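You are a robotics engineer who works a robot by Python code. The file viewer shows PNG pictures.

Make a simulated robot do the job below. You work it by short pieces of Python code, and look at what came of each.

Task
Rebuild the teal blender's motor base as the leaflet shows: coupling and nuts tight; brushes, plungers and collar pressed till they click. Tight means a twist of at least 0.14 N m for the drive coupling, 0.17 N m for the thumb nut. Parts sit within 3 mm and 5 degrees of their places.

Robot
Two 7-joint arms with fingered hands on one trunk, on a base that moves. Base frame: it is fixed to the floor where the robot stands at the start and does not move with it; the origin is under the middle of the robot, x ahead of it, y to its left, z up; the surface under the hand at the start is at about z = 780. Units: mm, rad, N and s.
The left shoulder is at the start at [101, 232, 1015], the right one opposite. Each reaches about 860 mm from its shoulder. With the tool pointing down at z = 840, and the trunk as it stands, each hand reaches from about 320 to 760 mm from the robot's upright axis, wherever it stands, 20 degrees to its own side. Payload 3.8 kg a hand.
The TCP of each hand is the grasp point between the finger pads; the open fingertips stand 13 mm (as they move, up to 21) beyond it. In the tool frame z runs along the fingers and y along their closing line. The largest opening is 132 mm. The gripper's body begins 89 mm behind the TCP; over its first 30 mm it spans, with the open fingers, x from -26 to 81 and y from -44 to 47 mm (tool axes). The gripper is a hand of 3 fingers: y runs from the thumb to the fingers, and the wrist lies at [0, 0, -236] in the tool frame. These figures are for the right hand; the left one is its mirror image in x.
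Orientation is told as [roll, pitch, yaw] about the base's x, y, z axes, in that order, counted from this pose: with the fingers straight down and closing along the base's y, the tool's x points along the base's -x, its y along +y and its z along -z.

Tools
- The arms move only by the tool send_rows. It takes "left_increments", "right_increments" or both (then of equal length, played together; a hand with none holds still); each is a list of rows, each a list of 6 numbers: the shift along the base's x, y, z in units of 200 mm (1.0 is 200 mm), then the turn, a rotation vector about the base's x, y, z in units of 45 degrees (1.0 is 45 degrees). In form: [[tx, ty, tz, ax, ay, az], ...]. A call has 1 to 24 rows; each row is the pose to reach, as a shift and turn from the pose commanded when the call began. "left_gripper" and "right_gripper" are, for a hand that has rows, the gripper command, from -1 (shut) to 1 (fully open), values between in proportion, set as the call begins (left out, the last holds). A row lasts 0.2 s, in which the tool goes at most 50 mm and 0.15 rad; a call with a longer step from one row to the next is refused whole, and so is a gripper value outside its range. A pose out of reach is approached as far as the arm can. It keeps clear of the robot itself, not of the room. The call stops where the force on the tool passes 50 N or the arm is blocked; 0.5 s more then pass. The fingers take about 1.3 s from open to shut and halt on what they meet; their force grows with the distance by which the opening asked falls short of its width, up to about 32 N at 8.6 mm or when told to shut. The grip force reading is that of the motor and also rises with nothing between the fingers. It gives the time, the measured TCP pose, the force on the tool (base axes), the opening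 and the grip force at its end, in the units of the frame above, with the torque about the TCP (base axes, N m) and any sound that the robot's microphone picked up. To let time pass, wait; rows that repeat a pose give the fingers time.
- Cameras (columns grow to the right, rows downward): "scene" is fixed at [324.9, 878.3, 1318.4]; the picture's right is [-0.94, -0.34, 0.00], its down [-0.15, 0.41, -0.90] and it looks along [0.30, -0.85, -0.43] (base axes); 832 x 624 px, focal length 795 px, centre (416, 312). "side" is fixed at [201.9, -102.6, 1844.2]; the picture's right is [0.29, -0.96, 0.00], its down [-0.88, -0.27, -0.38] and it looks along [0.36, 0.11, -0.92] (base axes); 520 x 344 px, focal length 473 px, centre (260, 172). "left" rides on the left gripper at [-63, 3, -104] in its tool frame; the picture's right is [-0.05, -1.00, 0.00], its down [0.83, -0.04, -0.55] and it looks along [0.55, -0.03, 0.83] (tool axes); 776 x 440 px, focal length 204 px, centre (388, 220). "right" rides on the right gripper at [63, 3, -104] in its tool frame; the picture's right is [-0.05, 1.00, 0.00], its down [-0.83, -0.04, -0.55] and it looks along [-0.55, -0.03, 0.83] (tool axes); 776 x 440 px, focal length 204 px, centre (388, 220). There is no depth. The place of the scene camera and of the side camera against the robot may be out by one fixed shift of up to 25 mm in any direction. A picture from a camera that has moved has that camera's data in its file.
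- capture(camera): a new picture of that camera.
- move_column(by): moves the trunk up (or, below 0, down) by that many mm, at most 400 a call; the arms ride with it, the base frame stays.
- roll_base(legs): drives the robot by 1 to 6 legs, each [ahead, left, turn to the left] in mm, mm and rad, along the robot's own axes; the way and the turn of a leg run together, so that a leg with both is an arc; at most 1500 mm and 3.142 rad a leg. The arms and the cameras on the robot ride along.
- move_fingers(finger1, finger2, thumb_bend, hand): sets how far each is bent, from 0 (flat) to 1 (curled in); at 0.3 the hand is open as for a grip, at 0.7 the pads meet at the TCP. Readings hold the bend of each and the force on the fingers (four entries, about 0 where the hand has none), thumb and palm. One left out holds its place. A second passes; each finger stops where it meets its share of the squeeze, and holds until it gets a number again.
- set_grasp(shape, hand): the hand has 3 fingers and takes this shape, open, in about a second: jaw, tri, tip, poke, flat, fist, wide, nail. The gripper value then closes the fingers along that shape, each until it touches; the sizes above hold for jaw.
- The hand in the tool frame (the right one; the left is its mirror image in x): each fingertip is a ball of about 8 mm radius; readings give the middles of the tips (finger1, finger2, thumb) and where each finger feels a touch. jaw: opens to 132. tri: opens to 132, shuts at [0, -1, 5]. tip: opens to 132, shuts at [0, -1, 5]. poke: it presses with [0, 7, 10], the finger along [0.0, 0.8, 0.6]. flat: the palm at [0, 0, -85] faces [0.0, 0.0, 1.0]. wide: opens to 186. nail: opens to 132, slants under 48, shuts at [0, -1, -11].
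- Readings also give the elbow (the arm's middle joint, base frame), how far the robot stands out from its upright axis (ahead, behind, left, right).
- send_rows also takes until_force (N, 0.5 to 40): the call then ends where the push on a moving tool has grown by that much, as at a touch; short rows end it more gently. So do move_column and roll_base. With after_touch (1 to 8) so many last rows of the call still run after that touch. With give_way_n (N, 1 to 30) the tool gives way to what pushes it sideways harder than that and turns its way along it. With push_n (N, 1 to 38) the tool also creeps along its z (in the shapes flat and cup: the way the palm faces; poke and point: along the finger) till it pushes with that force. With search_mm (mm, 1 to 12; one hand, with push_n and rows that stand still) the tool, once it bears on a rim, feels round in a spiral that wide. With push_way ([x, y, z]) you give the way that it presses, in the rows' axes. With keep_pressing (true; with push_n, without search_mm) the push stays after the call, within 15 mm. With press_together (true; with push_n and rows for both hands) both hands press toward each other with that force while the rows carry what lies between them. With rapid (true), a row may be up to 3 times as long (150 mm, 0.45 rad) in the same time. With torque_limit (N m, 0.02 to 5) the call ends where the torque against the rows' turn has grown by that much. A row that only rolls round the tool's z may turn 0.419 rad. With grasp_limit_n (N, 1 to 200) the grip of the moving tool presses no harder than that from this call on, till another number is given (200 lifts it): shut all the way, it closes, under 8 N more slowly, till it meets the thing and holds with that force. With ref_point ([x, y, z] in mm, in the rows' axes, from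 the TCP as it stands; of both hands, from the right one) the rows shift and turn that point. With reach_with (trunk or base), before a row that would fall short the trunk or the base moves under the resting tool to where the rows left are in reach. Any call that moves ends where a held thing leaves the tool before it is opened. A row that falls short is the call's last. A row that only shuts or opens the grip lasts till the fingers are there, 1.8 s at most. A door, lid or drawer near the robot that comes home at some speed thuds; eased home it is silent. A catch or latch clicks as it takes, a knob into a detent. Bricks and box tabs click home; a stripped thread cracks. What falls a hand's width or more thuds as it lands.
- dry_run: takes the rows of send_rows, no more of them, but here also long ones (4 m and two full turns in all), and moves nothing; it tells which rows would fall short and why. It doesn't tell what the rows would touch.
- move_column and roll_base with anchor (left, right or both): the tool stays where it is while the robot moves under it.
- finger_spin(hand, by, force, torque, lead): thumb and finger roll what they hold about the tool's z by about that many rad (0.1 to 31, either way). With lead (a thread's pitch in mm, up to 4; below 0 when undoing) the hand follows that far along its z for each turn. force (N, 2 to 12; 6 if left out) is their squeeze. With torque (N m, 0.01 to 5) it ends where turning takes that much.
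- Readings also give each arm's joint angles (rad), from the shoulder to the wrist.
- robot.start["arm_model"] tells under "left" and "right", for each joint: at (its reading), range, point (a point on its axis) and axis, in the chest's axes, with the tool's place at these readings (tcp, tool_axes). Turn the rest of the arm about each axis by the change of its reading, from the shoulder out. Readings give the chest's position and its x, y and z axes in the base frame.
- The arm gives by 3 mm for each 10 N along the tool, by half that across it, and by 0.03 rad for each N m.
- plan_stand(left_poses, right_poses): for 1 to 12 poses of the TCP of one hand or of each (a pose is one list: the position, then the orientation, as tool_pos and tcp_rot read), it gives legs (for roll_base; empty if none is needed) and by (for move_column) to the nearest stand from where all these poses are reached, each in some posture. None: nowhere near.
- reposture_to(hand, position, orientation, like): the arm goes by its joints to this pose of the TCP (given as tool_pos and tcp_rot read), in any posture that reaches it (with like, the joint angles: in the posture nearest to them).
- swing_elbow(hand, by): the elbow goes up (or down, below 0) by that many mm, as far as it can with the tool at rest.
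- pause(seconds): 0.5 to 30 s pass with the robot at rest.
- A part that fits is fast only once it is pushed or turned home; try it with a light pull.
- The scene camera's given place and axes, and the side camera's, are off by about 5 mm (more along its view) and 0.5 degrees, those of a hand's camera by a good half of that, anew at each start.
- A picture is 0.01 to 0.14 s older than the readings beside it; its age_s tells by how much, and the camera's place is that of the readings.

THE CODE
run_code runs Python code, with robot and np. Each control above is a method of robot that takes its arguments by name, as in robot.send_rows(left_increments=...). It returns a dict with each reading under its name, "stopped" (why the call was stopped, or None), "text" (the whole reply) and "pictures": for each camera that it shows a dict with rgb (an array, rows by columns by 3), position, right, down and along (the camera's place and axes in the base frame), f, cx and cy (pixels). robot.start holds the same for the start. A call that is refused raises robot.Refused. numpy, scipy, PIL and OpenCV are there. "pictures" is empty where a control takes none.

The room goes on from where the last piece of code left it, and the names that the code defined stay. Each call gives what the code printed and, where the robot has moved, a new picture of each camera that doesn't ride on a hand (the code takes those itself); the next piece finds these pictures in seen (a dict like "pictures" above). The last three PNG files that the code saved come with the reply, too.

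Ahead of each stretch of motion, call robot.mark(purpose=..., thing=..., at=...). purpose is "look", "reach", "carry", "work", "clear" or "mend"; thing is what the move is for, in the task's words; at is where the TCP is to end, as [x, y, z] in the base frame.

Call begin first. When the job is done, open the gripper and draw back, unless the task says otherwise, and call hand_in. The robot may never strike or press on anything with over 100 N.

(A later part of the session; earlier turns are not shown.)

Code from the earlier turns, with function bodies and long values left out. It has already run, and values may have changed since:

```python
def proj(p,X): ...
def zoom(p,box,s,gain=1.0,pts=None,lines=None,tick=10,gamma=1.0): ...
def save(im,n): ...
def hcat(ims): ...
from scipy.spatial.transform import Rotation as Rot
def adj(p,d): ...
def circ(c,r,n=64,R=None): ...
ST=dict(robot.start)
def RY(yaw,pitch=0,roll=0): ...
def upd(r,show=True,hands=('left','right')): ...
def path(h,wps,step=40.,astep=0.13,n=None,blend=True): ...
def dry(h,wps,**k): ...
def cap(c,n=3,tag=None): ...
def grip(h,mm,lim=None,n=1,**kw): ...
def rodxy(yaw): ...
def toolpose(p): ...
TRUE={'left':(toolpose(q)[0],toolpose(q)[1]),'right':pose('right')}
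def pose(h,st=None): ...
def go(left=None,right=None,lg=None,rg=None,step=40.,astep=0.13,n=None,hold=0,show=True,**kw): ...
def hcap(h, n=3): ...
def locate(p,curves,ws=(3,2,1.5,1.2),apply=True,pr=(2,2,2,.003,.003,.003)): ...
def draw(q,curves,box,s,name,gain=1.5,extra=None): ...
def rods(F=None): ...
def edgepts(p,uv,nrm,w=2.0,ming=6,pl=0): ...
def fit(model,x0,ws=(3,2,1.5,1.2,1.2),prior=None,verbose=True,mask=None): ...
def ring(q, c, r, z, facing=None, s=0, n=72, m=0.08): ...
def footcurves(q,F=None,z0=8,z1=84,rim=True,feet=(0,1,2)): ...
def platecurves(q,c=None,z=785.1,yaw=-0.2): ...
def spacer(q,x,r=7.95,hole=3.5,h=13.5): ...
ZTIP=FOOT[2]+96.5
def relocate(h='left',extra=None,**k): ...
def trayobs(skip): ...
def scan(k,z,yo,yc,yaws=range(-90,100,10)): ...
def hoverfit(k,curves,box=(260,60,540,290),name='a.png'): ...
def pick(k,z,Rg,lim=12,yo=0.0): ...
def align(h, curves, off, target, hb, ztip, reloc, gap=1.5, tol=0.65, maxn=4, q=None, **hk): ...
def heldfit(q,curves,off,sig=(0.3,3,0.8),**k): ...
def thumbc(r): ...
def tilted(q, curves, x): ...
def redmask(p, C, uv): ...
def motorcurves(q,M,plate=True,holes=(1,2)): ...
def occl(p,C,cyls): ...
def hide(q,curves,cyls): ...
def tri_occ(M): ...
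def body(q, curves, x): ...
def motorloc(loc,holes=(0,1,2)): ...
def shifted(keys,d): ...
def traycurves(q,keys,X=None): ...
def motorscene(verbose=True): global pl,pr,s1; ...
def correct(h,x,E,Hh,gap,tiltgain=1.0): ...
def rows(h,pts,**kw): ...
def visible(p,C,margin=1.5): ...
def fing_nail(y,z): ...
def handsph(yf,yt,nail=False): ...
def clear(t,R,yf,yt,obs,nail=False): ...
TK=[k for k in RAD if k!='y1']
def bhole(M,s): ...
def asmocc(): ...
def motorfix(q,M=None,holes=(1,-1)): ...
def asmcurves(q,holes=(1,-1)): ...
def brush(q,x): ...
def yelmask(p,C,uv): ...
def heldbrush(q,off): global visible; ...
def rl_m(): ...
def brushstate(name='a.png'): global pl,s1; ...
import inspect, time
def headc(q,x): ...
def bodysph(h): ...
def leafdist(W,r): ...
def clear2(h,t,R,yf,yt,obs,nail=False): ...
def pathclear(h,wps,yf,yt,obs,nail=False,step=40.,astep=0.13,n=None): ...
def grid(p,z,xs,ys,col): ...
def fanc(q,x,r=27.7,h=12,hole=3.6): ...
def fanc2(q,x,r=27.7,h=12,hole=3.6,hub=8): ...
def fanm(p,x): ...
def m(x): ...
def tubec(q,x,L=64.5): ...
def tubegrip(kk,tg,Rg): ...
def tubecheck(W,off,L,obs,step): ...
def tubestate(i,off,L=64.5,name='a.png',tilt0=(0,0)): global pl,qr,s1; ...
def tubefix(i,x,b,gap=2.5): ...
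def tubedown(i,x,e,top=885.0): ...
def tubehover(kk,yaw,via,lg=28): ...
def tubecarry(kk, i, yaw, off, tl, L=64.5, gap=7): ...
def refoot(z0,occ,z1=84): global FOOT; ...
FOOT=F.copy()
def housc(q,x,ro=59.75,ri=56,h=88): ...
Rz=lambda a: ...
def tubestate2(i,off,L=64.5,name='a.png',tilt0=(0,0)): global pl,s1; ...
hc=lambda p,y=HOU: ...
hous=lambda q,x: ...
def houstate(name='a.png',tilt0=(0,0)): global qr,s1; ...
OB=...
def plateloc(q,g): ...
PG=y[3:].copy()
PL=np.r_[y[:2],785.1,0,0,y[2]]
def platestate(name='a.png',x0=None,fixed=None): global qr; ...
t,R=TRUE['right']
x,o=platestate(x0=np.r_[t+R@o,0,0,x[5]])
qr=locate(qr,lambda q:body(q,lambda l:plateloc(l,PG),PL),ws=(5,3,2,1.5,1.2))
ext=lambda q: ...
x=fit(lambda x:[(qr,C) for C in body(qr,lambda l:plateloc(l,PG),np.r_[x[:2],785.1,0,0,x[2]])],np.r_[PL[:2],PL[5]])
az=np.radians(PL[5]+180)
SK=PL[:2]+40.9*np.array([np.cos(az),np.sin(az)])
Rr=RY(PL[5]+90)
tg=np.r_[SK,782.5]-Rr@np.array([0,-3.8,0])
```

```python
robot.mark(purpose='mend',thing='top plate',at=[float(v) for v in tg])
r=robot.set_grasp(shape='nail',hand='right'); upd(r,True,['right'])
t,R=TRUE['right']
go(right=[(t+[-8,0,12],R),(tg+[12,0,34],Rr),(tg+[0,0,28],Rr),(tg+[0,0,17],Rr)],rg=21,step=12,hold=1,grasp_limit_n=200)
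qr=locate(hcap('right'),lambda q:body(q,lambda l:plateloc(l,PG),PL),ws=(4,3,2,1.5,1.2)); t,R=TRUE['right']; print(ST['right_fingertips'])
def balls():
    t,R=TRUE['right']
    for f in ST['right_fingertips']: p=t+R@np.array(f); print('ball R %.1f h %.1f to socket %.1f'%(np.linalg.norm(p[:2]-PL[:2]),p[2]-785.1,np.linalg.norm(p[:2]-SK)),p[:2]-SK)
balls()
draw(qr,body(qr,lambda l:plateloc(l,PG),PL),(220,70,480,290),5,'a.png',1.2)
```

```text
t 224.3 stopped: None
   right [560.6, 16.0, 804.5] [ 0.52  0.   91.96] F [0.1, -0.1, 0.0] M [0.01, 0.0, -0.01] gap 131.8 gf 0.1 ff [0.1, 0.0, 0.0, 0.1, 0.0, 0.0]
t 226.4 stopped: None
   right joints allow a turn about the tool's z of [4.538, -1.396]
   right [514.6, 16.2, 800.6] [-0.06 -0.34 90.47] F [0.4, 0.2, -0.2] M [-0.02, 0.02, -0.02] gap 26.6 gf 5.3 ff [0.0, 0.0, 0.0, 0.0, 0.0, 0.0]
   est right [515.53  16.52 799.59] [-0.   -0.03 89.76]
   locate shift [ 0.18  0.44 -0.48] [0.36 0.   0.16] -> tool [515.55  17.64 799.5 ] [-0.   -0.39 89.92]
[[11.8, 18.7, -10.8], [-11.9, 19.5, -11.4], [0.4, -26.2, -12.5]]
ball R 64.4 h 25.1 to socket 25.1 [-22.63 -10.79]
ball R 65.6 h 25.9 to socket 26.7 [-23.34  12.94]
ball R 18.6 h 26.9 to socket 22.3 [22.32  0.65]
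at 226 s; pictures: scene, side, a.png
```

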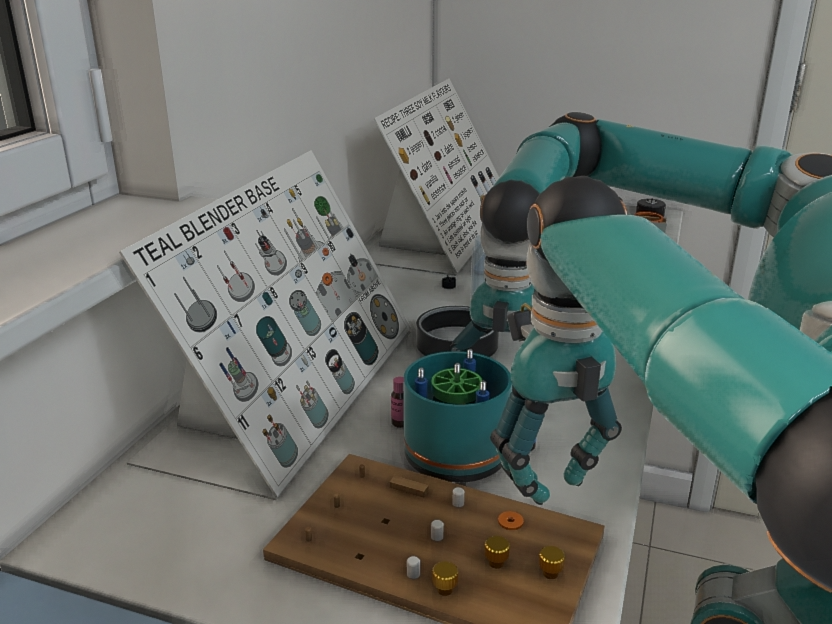

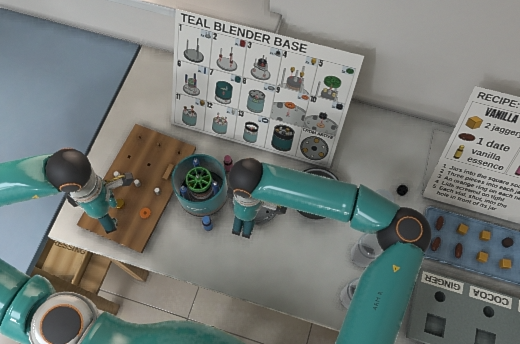

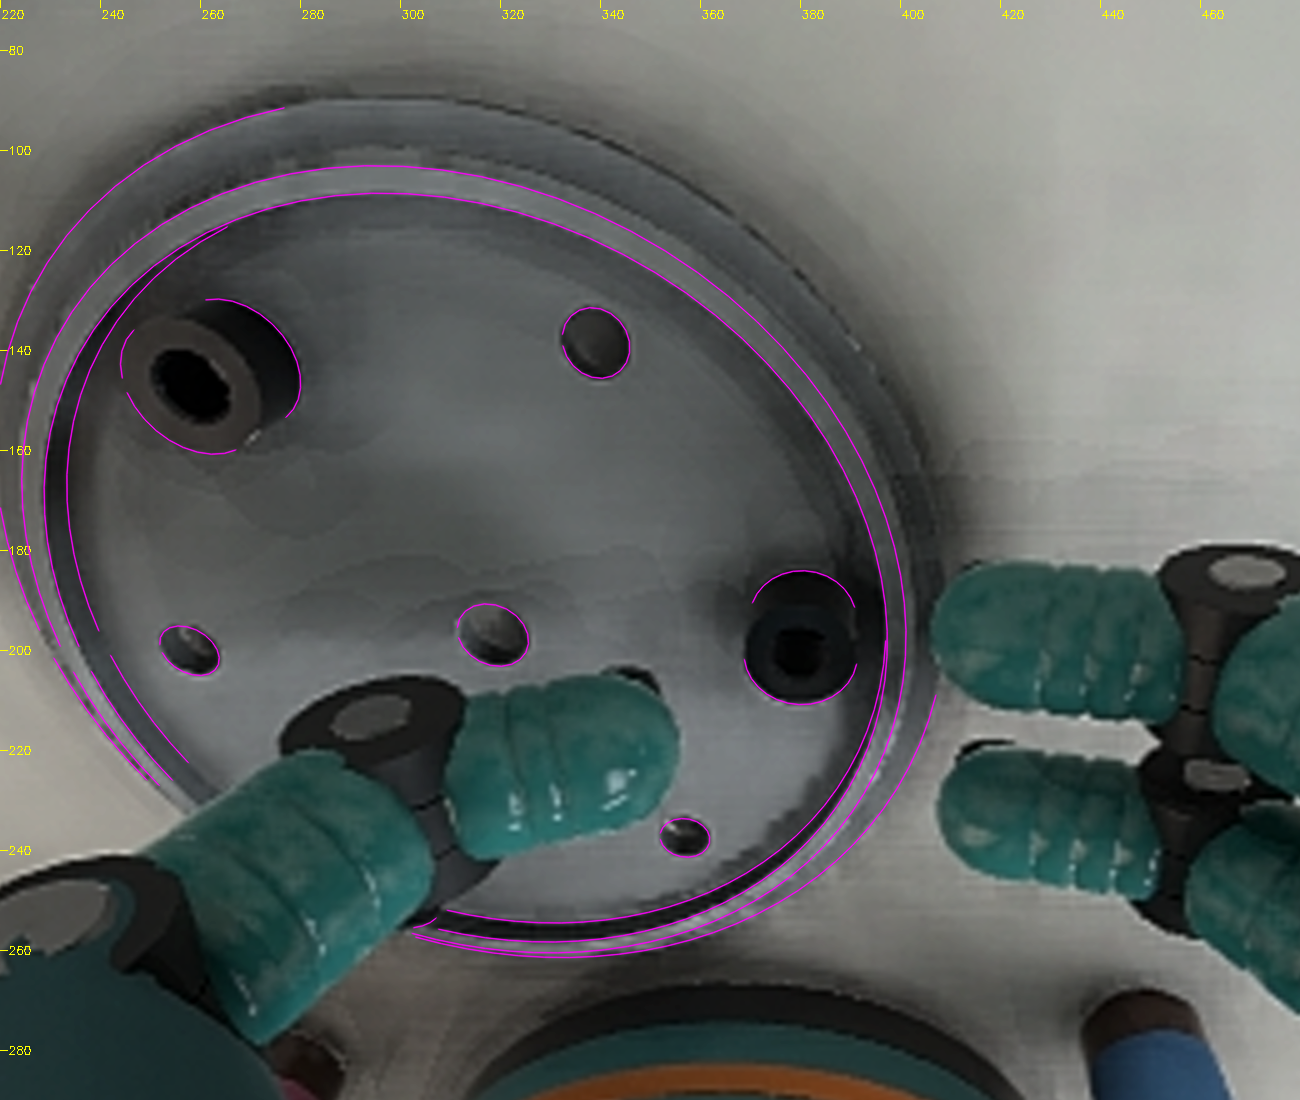

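```python
Rr=RY(PL[5]+90,0,0.4); t,R=TRUE['right']
tg=np.r_[SK,782.5]-Rr@np.array([0,-3.3,0])
go(right=[(tg+[0,0,7],Rr)],rg=18.5,step=5,hold=2)
qr=locate(hcap('right'),lambda q:body(q,lambda l:plateloc(l,PG),PL)); print(ST['right_fingertips'],ST['right_bend']); balls()
draw(qr,body(qr,lambda l:plateloc(l,PG),PL),(300,150,460,270),8,'a.png',1.2)
```

```text
t 227.8 stopped: None
   left_mean force [0.39, 0.07, 0.1]
   right_mean force [0.04, -0.13, -0.22]
   right joints allow a turn about the tool's z of [4.538, -1.396]
   right [515.1, 14.9, 790.7] [ 0.11  0.4  89.9 ] F [-0.4, -0.9, 0.4] M [0.0, -0.03, 0.02] gap 17.7 gf 0.0 ff [0.0, 0.1, 0.0, 0.0, 0.1, 0.0]
   est right [516.09  16.52 789.55] [ 0.39  0.01 89.7 ]
   locate shift [-0.22 -0.03  0.19] [-0.31 -0.08 -0.27] -> tool [516.33  15.9  789.4 ] [ 0.31  0.32 89.43]
[[11.6, 17.1, -10.5], [-12.2, 16.8, -10.5], [0.1, -18.3, -12.5]] [0.7, 0.7, 0.54]
ball R 62.3 h 15.0 to socket 23.6 [-20.29 -12.05]
ball R 61.8 h 14.9 to socket 22.9 [-19.7   11.78]
ball R 25.6 h 16.7 to socket 15.3 [15.26 -0.79]
at 228 s; pictures: scene, side, a.png
```

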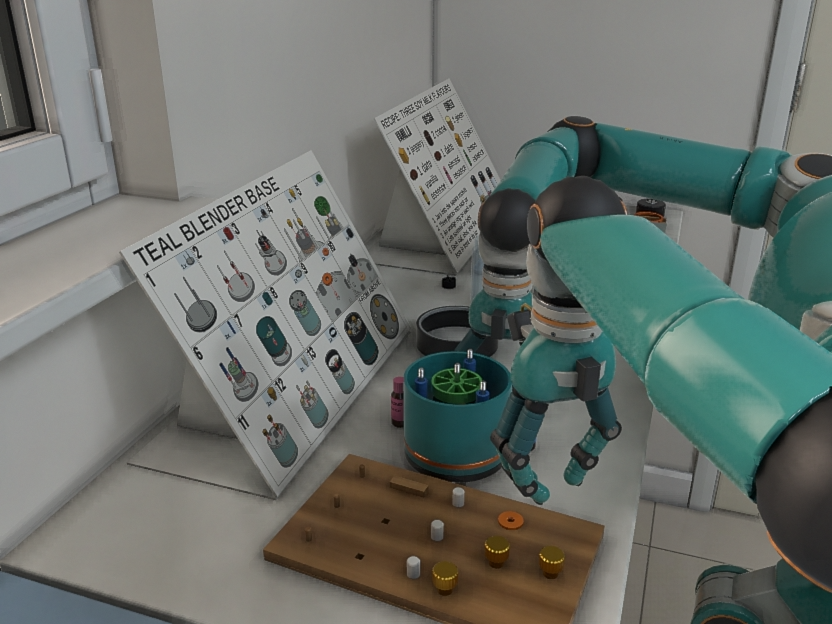

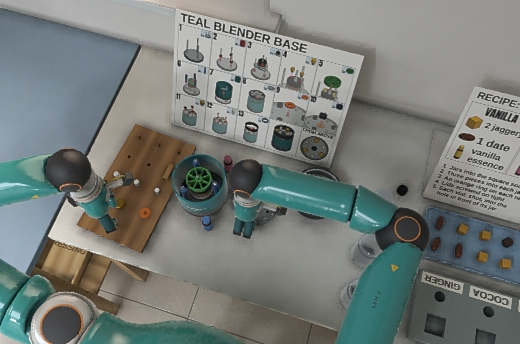

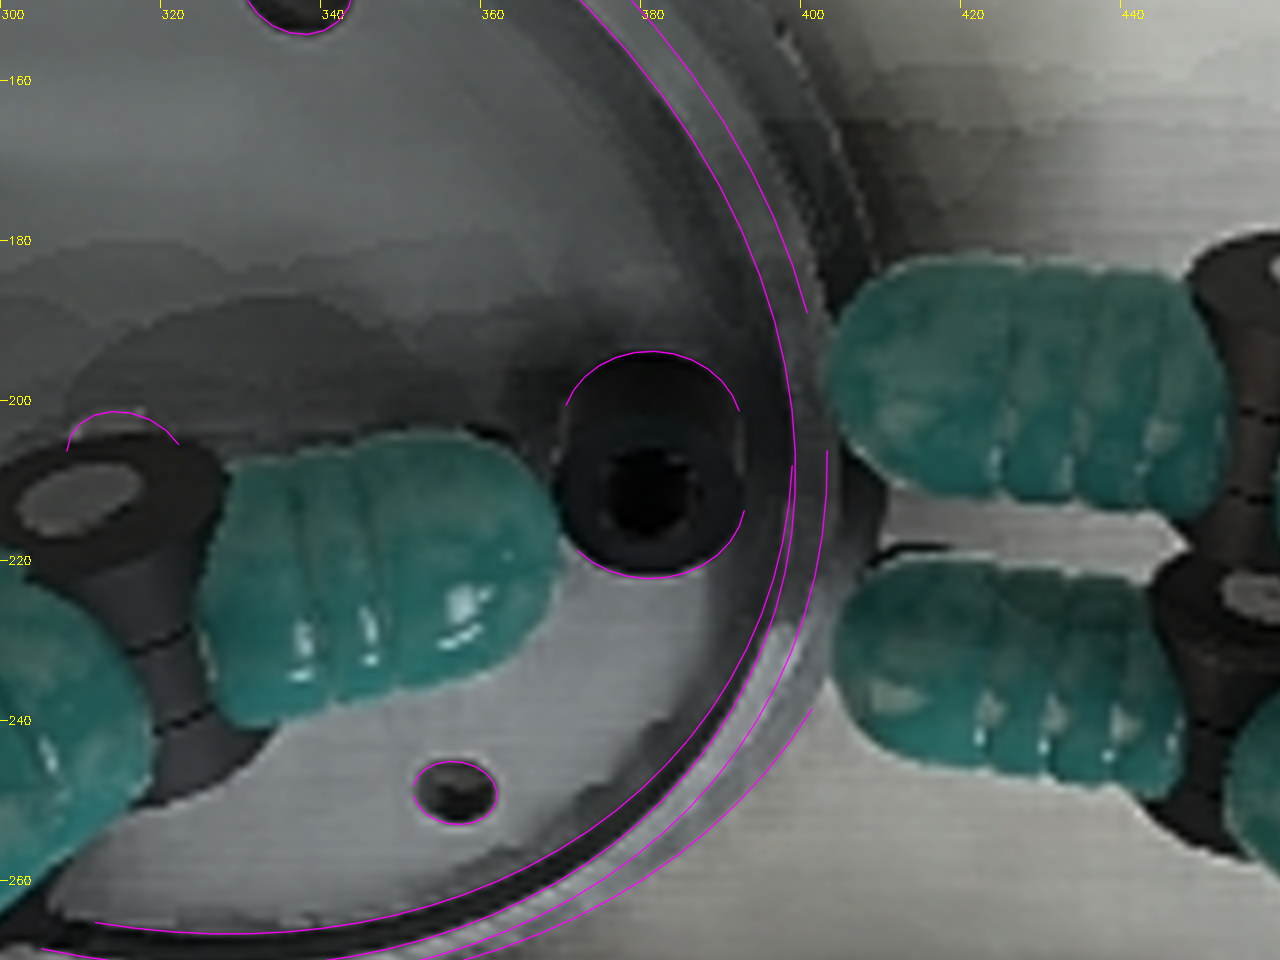

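```python
t,R=TRUE['right']; Rr=RY(PL[5]+90,0,3.3)
go(right=[(t+[-0.35,0.5,-4.5],Rr)],step=4)
r=rows('right',[[0,0,-1.2],[0,0,-2.4],[0,0,-3.6],[0,0,-4.8]],until_force=2.5)
qr=locate(hcap('right'),lambda q:body(q,lambda l:plateloc(l,PG),PL)); print(ST['right_fingertips']); balls()
r=grip('right',6,5,n=4)
t,R=TRUE['right']; x,o=platestate(x0=PL,name=None)
draw(qr,body(qr,lambda l:plateloc(l,PG),x),(300,150,460,270),8,'a.png',1.2)
```

```text
t 228.5 stopped: None
   right joints allow a turn about the tool's z of [5.236, -1.396]
   right [514.9, 15.8, 786.4] [ 3.44  0.06 90.41] F [0.4, 0.2, -0.4] M [0.02, 0.03, 0.03] gap 17.7 gf 0.1 ff [0.0, 0.1, 0.0, 0.0, 0.0, 0.0]
   est right [515.96  16.39 784.93] [ 3.3   0.   89.71]
t 230.1 stopped: stopped in row 4 (right hand): the force on the tool changed by as much as was asked; the commanded pose now lies on the row's line, as far along as the tool got
   right_touch [None, None, [0.2, -18.0, -3.6]]
   right joints allow a turn about the tool's z of [5.236, -1.396]
   stopped in row 4 (right hand) the force on the tool changed by as much as was asked; the commanded pose now lies on the row's line, as far along as the tool got
   right [514.4, 14.7, 782.3] [ 3.32  0.11 90.41] F [-1.0, -0.6, 0.9] M [0.03, -0.03, 0.0] gap 18.3 gf 0.0 ff [0.1, 0.0, 0.0, 0.0, 1.4, 0.0]
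   est right [514.4  14.7 782.3] [ 3.3   0.   89.71]
   locate shift [ 3.39  1.44 -0.19] [-0.07  0.09  0.48] -> tool [517.13  15.99 782.03] [ 3.39  0.07 90.18]
[[11.6, 17.1, -10.5], [-12.2, 16.8, -10.5], [0.1, -18.3, -12.5]]
ball R 60.8 h 8.5 to socket 22.4 [-18.74 -12.23]
ball R 60.5 h 8.5 to socket 21.8 [-18.46  11.6 ]
ball R 24.2 h 8.3 to socket 16.7 [16.7  -0.51]
t 231.4 stopped: None
   left_mean force [0.04, 0.33, -0.23]
   right_mean force [-0.33, -0.12, 1.36]
   right_touch [[6.2, 11.0, -1.9], [-6.7, 11.7, -2.8], [-0.1, -11.1, -10.2]]
   right joints allow a turn about the tool's z of [5.236, -1.396]
   right [514.4, 14.6, 782.1] [ 3.32  0.11 90.47] F [0.0, 0.7, 0.2] M [0.01, 0.02, 0.05] gap 15.2 gf 4.9 ff [2.3, 2.5, 0.1, 0.0, 5.2, 0.1]
   tips [[12.1, 16.5, -11.1], [-12.3, 15.3, -10.4], [0.5, -18.0, -12.6]] [0.71, 0.71, 0.55]
plate [560.78  16.34 785.39] tilt [-0.02 -0.09] yaw -0.321886223433308 in tool [ -0.33 -43.35  -5.87]
   ball r 60.8 h 8.8   ball r 59.5 h 8.1   ball r 24.9 h 8.2
at 231 s; pictures: scene, side, a.png
```

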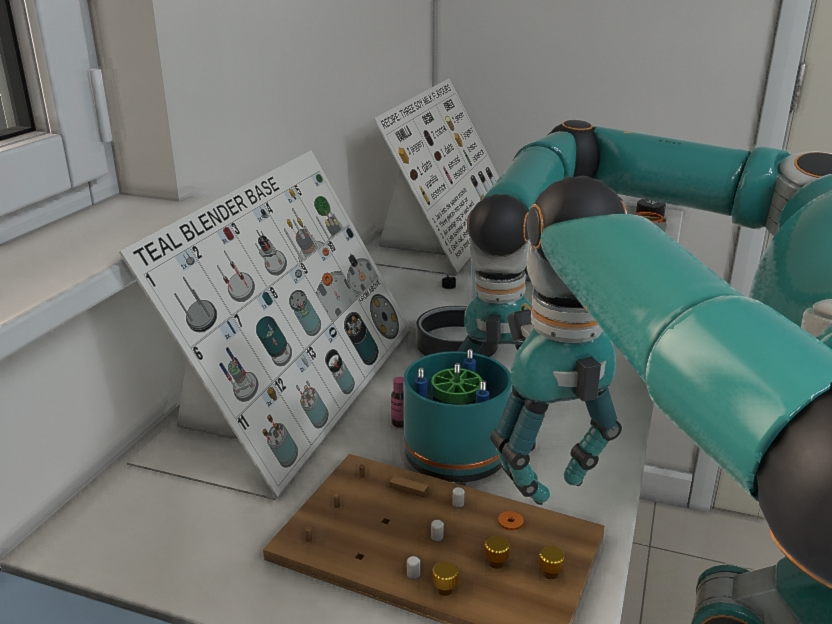

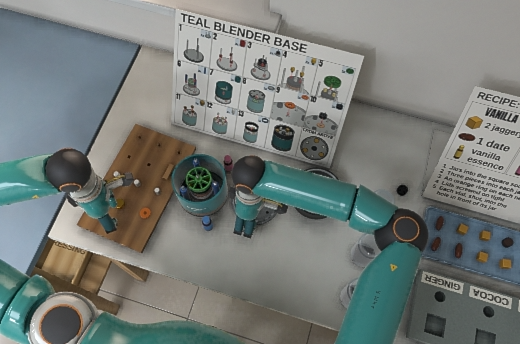

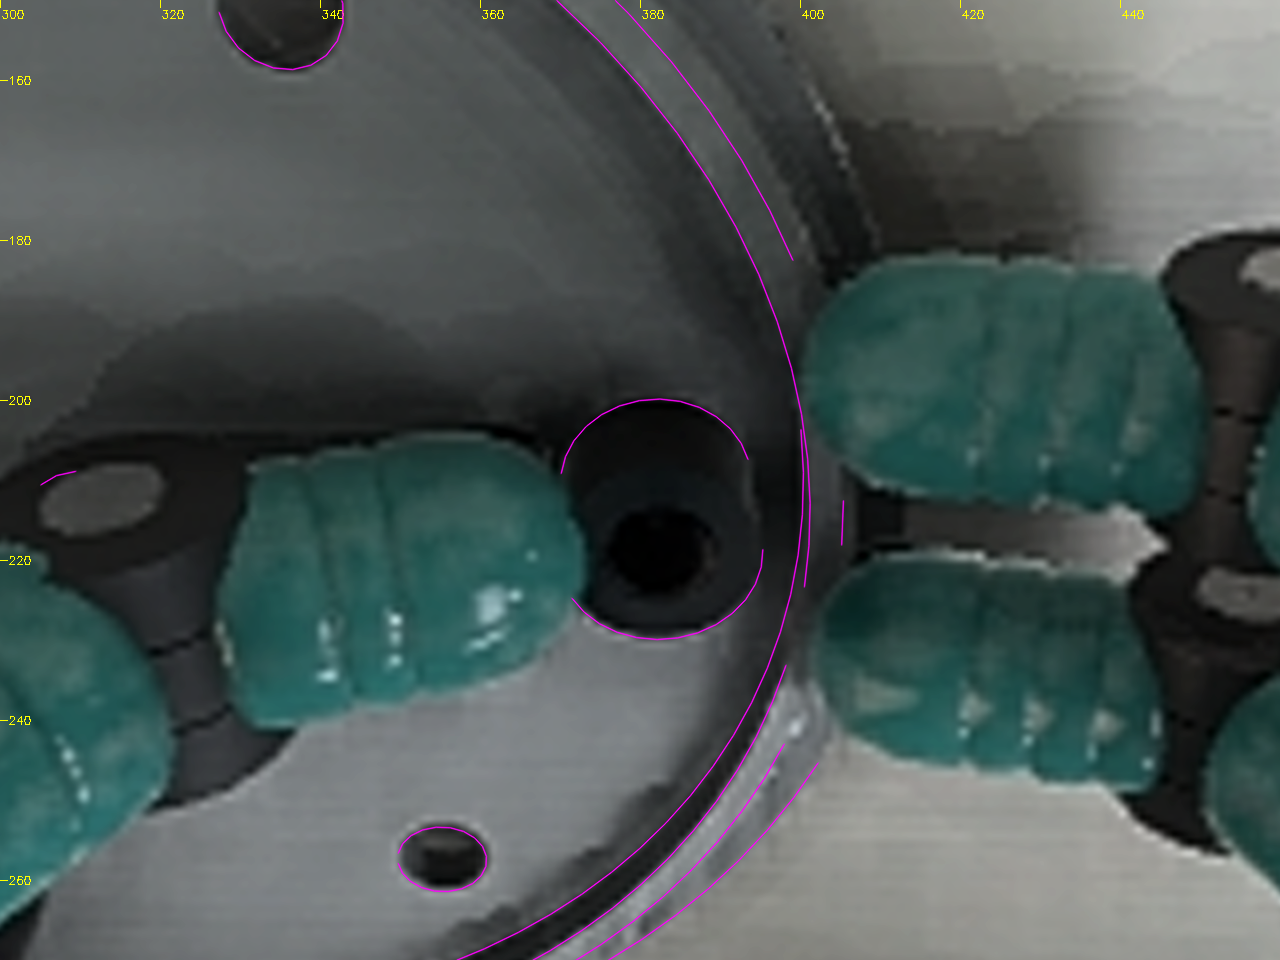

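```python
robot.mark(purpose='carry',thing='top plate',at=[538.7,142.3,890.0])
r=rows('right',[[0,0,1],[0,0,2.5],[0,0,5],[0,0,8],[0,0,8],[0,0,8]])
print(ST['right_fingertips'])
def platestate(name='a.png',x0=None,box=(220,70,480,310)):
    global qr
    qr=hcap('right',5); t,R=toolpose(qr); best=None
    mod=lambda x:[(qr,C) for C in body(qr,lambda l:plateloc(l,PG),x)]
    if x0.ndim==1: x0=x0[None]
    for xx in x0:
        x=fit(mod,xx,ws=(4,3,2,1.5,1.2,1.2),prior=(4,4,4,.08,.08,4),verbose=False)
        sc=0
        for p,C in mod(x):
            uv=proj(p,np.asarray(C)); tt=np.gradient(uv,axis=0); n=np.stack([tt[:,1],-tt[:,0]],-1); n/=np.linalg.norm(n,axis=1)[:,None]+1e-9
            e,wt=edgepts(p,uv,n,1.2,pl=getattr(C,'pol',0)); sc+=(wt*C.ok*visible(p,np.asarray(C))*(np.abs(((uv-e)*n).sum(1))<0.5)).sum()
        if best is None or sc>best[0]: best=(sc,x)
    x=best[1]; o=R.T@(x[:3]-t); Rp=Rot.from_rotvec([x[3],x[4],0]).as_matrix()
    print('score %.0f'%best[0],'plate',x[:3],'tilt',np.degrees(x[3:5]),'yaw %.2f'%x[5],'in tool',o)
    for f in ST['right_fingertips']: p=Rp.T@(t+R@np.array(f)-x[:3]); print('   ball r %.1f h %.1f'%(np.linalg.norm(p[:2]),p[2]),end='')
    print()
    if name: draw(qr,body(qr,lambda l:plateloc(l,PG),x),box,5,name,1.2)
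    return x,o
t,R=TRUE['right']; c=t+R@o
x,o=platestate(x0=np.array([np.r_[c,0,0,x[5]],np.r_[c-[0,0,2],0,0.045,x[5]],np.r_[c-[0,0,4],0,0.08,x[5]],PL]))
```

```text
t 232.7 stopped: None
   left_mean force [-0.01, -0.32, -0.1]
   right_mean force [-0.17, -0.03, -0.51]
   right_touch [[6.7, 10.5, -3.9], [-6.4, 11.6, -2.4], [-0.9, -10.2, -11.9]]
   right joints allow a turn about the tool's z of [5.236, -1.396]
   right [514.7, 13.5, 791.1] [ 3.32  0.11 90.47] F [-0.5, 0.4, -0.8] M [0.01, 0.04, 0.0] gap 15.1 gf 5.0 ff [2.1, 2.3, 0.0, 0.0, 4.3, 0.1]
   est right [517.1   15.95 790.05] [ 3.39  0.08 90.19]
[[12.1, 16.5, -11.1], [-12.3, 15.3, -10.4], [0.5, -18.0, -12.6]]
score 255 plate [560.72  16.66 792.26] tilt [-0.87  1.32] yaw 0.17 in tool [ -0.68 -43.4   -4.72]
   ball r 61.0 h 8.3   ball r 59.6 h 7.9   ball r 25.1 h 8.7
at 233 s; pictures: scene, side, a.png
```

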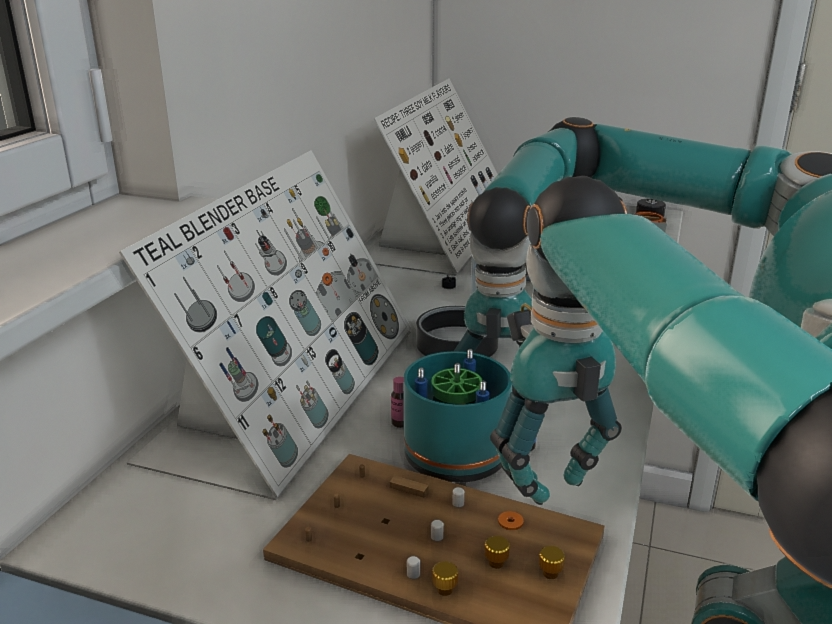

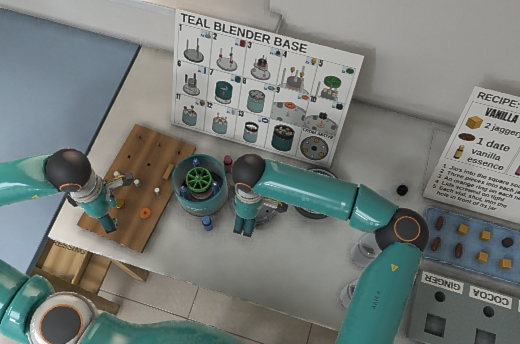

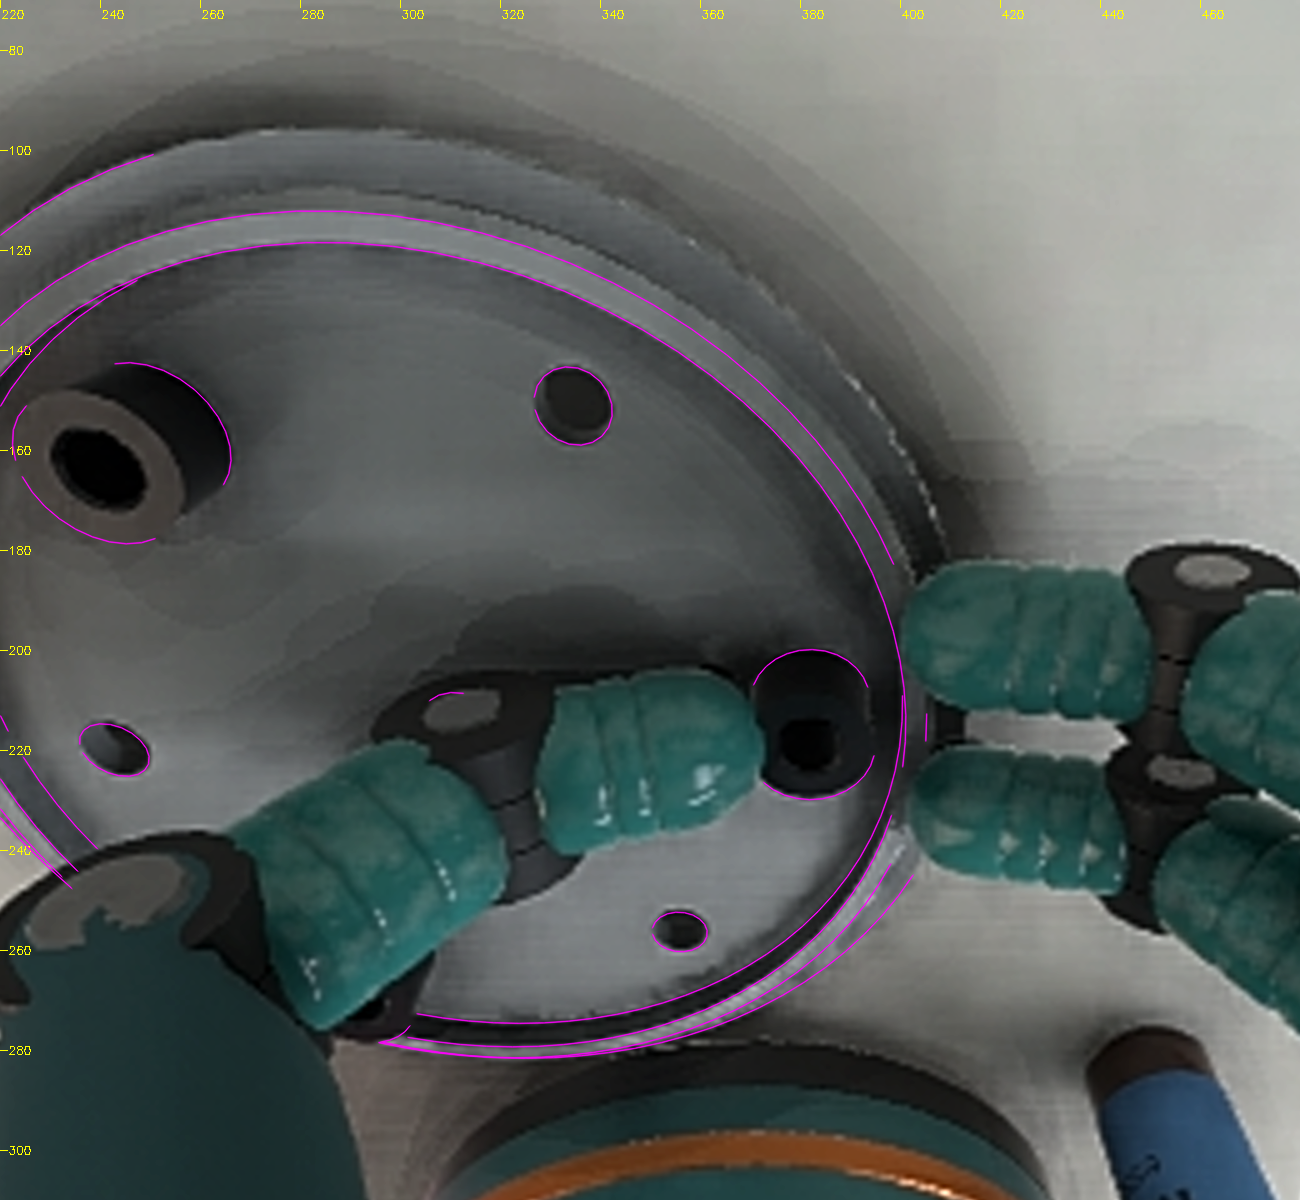

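```python
x1=x.copy(); time.sleep(2.0)
x,o=platestate(x0=x1,name=None); print(x-x1)
r=robot.capture(camera='right'); print([ (kk,r[kk]) for kk in r if 'time' in kk])
```

```text
score 257 plate [560.71  16.66 792.26] tilt [-0.87  1.32] yaw 0.17 in tool [ -0.68 -43.4   -4.73]
   ball r 61.0 h 8.3   ball r 59.6 h 7.9   ball r 25.1 h 8.7
[-0. -0.  0. -0. -0. -0.]
[]
at 233 s; pictures: none, as the robot has not moved
```

```python
def RP(x): return Rot.from_rotvec([x[3],x[4],0]).as_matrix()@Rot.from_euler('z',x[5],degrees=True).as_matrix()
def tcpfor(x,c,yaw,h='right'):
    t,R=TRUE[h]; Rd=Rz(yaw)@RP(x).T@R; return np.asarray(c,float)-Rd@(R.T@(x[:3]-t)),Rd
c=x[:3]; Fc=FOOT[:2]
W=[tcpfor(x,c+[0,-4,25],0),tcpfor(x,c+[0,-5,85],0),tcpfor(x,[558,22,912],3),tcpfor(x,np.r_[Fc+[8,-50],922],18),tcpfor(x,np.r_[Fc+[1,-5],920],FOOT[3]),tcpfor(x,np.r_[Fc,908],FOOT[3])]
p0,Ra=pose('right')
for rr in path('right',W,19,0.1):
    p=p0+np.array(rr[:3])*200; Rq=Rot.from_rotvec(np.array(rr[3:])*np.pi/4).as_matrix()@Ra; cc=p+Rq@o
    print('z%.0f d%.0f'%(cc[2]-4,np.linalg.norm(cc[:2]-Fc)),end=' | ')
assert 'every row' in dry('right',W+[(W[-1][0]-[0,0,24],None)],step=19,astep=0.1)['text']
print(pathclear('right',W,16,18,OB,True,step=19,astep=0.1))
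```

```text
z796 d129 | z812 d131 | z831 d132 | z849 d132 | z868 d132 | z886 d129 | z903 d122 | z910 d104 | z914 d82 | z916 d61 | z917 d39 | z916 d17 | z910 d3 | z904 d0 | 16 every row is in reach
right fingertips at the last pose, as now bent (base frame): [[490.0, 103.0, 893.0], [479.0, 125.0, 892.0], [514.0, 129.0, 893.0]]
(14, {'shaft': (16.9, array([500., 122., 905.])), 'housing': (18.9, array([517.,  16., 792.])), 'rod2': (27.4, array([517.,  16., 792.])), 'sock2': (29.5, array([517.,  16., 792.]))})
at 233 s; pictures: scene, side
```

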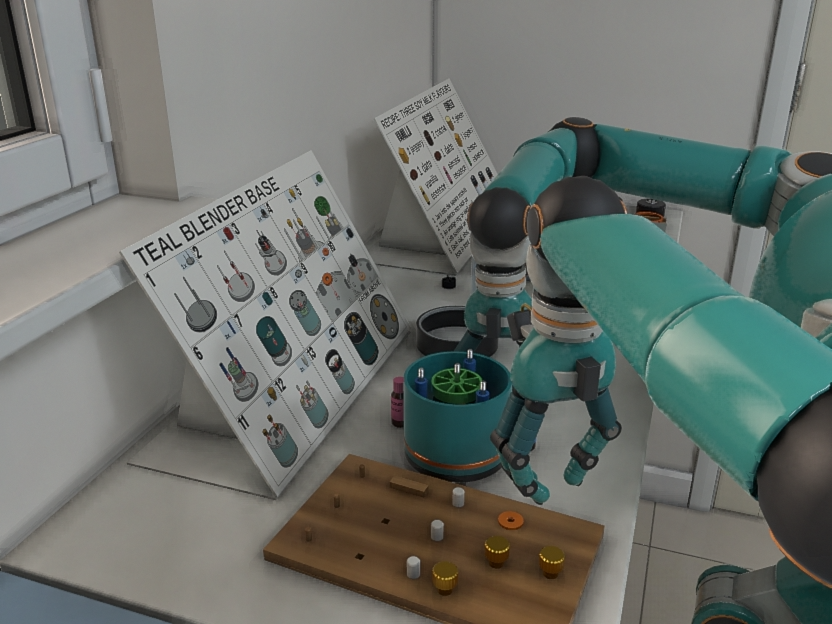

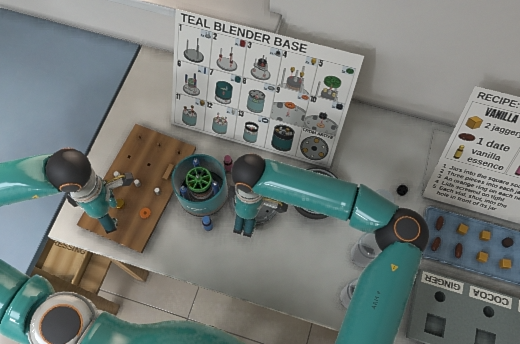

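```python
Rpt=TRUE['right'][1].T@RP(x)
def xpred():
    t,R=TRUE['right']; M=R@Rpt; z=M[:,2]; rv=np.cross([0,0,1],z); Rt=Rot.from_rotvec(rv).as_matrix(); Y=Rt.T@M
    return np.r_[t+R@o,rv[:2],np.degrees(np.arctan2(Y[1,0],Y[0,0]))]
go(right=W[:2],step=14)
o_old=o.copy(); x,o=platestate(x0=xpred(),name='a.png'); Rpt=TRUE['right'][1].T@RP(x)
if np.linalg.norm(o-o_old)<1.0:
    W2=[tcpfor(x,[558,22,912],3),tcpfor(x,np.r_[Fc+[8,-50],922],18),tcpfor(x,np.r_[Fc+[1,-5],920],FOOT[3]),tcpfor(x,np.r_[Fc,908],FOOT[3])]
    go(right=W2,step=15,astep=0.08,hold=1)
    x,o=platestate(x0=xpred(),name=None); Rpt=TRUE['right'][1].T@RP(x)
    save(zoom(qr,(100,0,700,380),3,1.2,tick=50),'a.png')
    s1=cap('scene',4); save(zoom(s1,(385,300,540,490),6,1.5),'b.png')
```

```text
t 234.8 stopped: None
   right_touch [[7.5, 10.2, -2.7], [-7.1, 10.8, -3.4], [-1.5, -9.8, -11.6]]
   right joints allow a turn about the tool's z of [5.061, -1.396]
   right [514.9, 11.5, 874.2] [ 2.29 -0.8  89.9 ] F [-0.2, -1.1, -0.8] M [-0.03, 0.05, 0.0] gap 14.9 gf 4.4 ff [2.0, 2.4, 0.1, 0.1, 4.5, 0.0]
   est right [516.83  10.99 874.18] [ 2.1  -0.79 90.01]
score 256 plate [560.45  11.52 877.37] tilt [ 0.67 -0.07] yaw -0.04 in tool [ -0.69 -43.46  -4.71]
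   ball r 59.2 h 8.5   ball r 59.7 h 7.9   ball r 25.2 h 8.8
t 237.5 stopped: None
   right_touch [[7.7, 9.7, -3.6], [-7.2, 9.6, -2.5], [-0.8, -10.3, -12.5]]
   right joints allow a turn about the tool's z of [5.411, -0.873]
   right [499.0, 121.4, 906.7] [  1.95  -0.4  117.23] F [-0.7, 0.1, -0.6] M [0.0, 0.05, -0.01] gap 14.5 gf 5.0 ff [2.0, 2.5, 0.0, 0.0, 4.6, 0.1]
   est right [499.88 121.72 905.49] [  2.11  -0.2  117.04]
score 276 plate [538.43 142.37 908.65] tilt [0.55 0.1 ] yaw 27.24 in tool [ -0.99 -43.56  -4.69]
   ball r 59.4 h 8.7   ball r 59.7 h 8.0   ball r 25.3 h 8.8
at 238 s; pictures: scene, side, a.png, b.png
```

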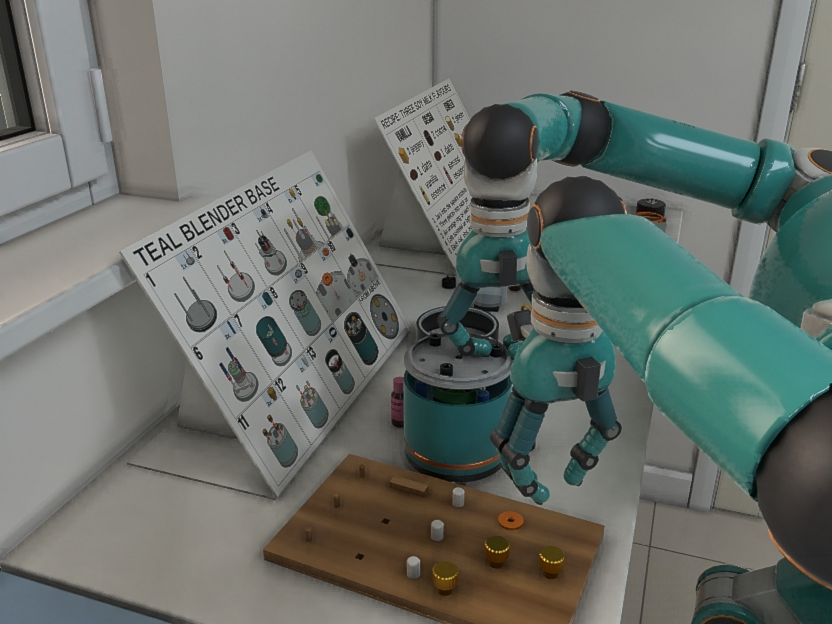

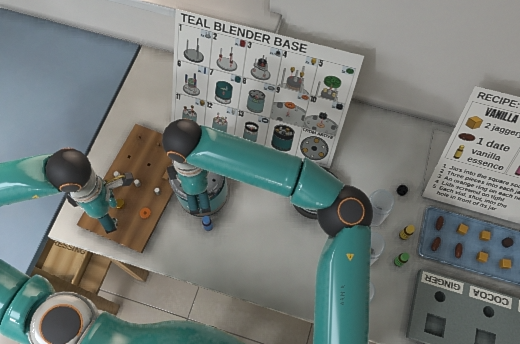

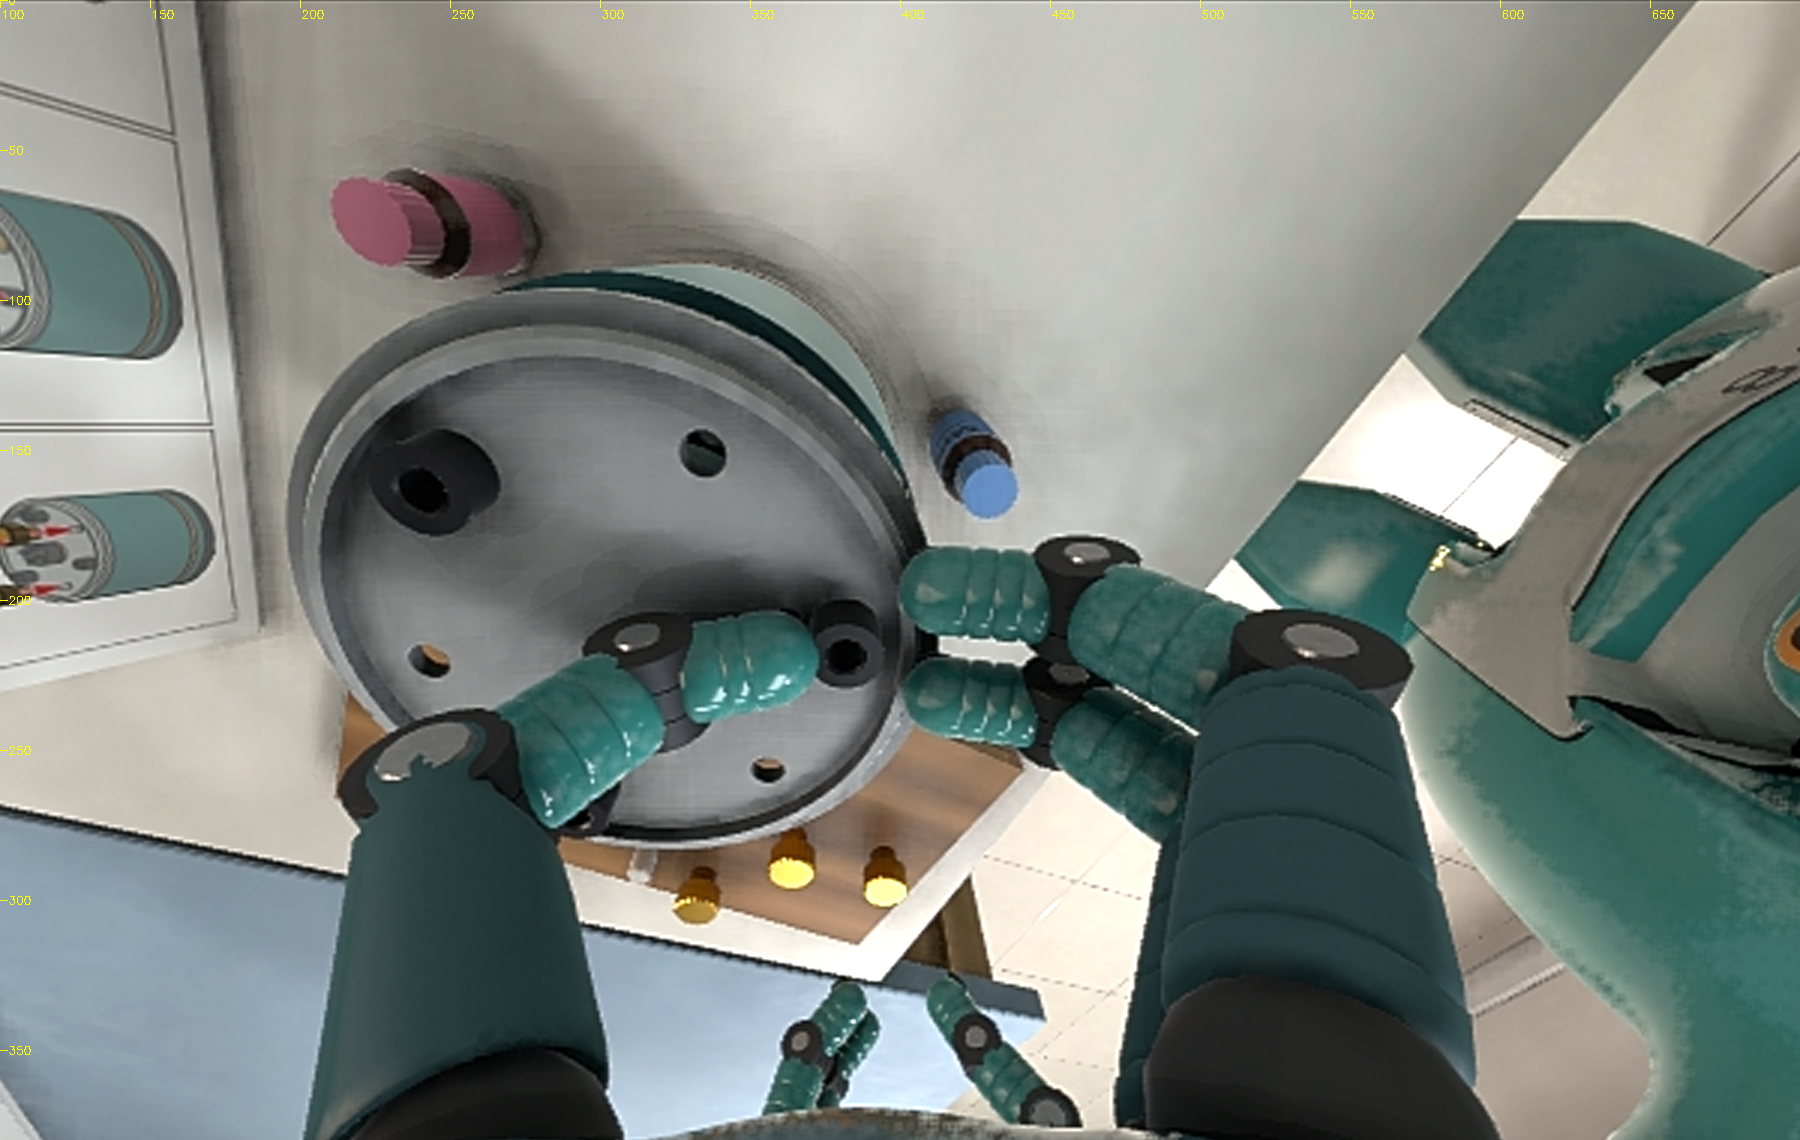

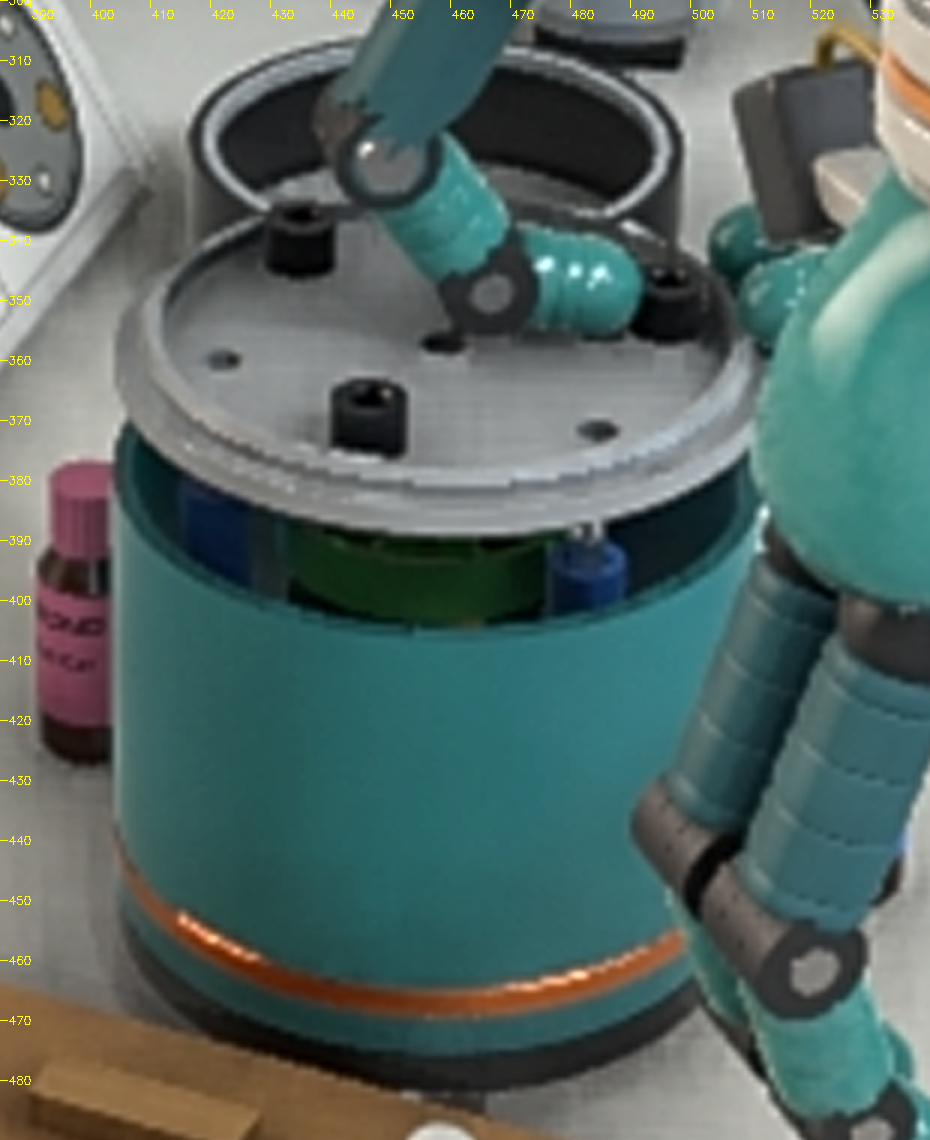

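```python
HC=np.array([539.05,142.3,880.4])
def platefit(x0,name='a.png'):
    global qr,s1
    q0=hcap('right',5); s1=cap('scene',6); s2=cap('side',4)
    def lm(q,x):
        o=traycurves(q,TK)+[ring(q,FOOT[:2],59.7,784.45,True,1,120),ring(q,HC[:2],59.85,HC[2],True,0,120)]
        return hide(q,o,[(x[:2],61,x[2]-4.2,x[2]+4),(HC[:2],59,793,879)])
    def pc(p,x,scene=False):
        o=body(p,lambda l:plateloc(l,PG)+([ring(l,(0,0),PG[0],-4,True,0,90)] if scene else []),x)
        if scene:
            for C in o:
                uv=proj(p,np.asarray(C)); C.ok=C.ok&(uv[:,0]<503)&~((uv[:,0]>442)&(uv[:,0]<494)&(uv[:,1]<357+(x0[2]<905)*(905-x0[2])*0.8))
        return o
    def m(y):
        q=adj(q0,y[6:]); return [(q,C) for C in pc(q,y[:6])+lm(q,y[:6])]+[(s1,C) for C in pc(s1,y[:6],True)]
    y=fit(m,np.r_[x0,np.zeros(6)],ws=(2.5,2,1.5,1.2,1.2),prior=(3,3,3,.03,.03,3,2,2,2,.003,.003,.003),verbose=False)
    qr=adj(q0,y[6:]); TRUE['right']=toolpose(qr); x=y[:6]; M=RP(x)
    Hh=np.array([x[:3]+M@np.r_[kk,-4] for kk in rodxy(0)]); E=rods()-Hh[:,:2]
    print('plate',x[:3],'tilt',np.degrees(x[3:5]),'yaw %.2f'%x[5],'cam adj',y[6:9],np.degrees(y[9:])); print('hole errs',E.round(2).tolist(),'gaps',(Hh[:,2]-ZTIP).round(1))
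    rd=lambda q:[(proj(q,circ(np.r_[kk,ZTIP],2.4)),(0,255,0)) for kk in rods()]
    if name:
        draw(qr,pc(qr,x)+lm(qr,x),(180,60,440,320),5,name,1.3,extra=rd(qr))
        u=proj(qr,Hh[2]); save(hcat([draw(s1,pc(s1,x,True)+[ring(s1,HC[:2],59.85,HC[2],True,0,120)],(395,325,520,420),9,None,1.5,extra=rd(s1)),draw(qr,pc(qr,x),(u[0]-16,u[1]-18,u[0]+16,u[1]+18),22,None,2.2,extra=rd(qr))]),'b.png')
    return x,E,Hh
x,E,Hh=platefit(x)
```

```text
plate [537.77 142.9  907.49] tilt [0.48 0.13] yaw 27.42 cam adj [-0.31  0.45 -1.22] [0.03 0.05 0.18]
hole errs [[1.14, -0.91], [1.17, -0.29], [0.62, -0.58]] gaps [7.9 8.1 7.5]
at 238 s; pictures: a.png, b.png
```

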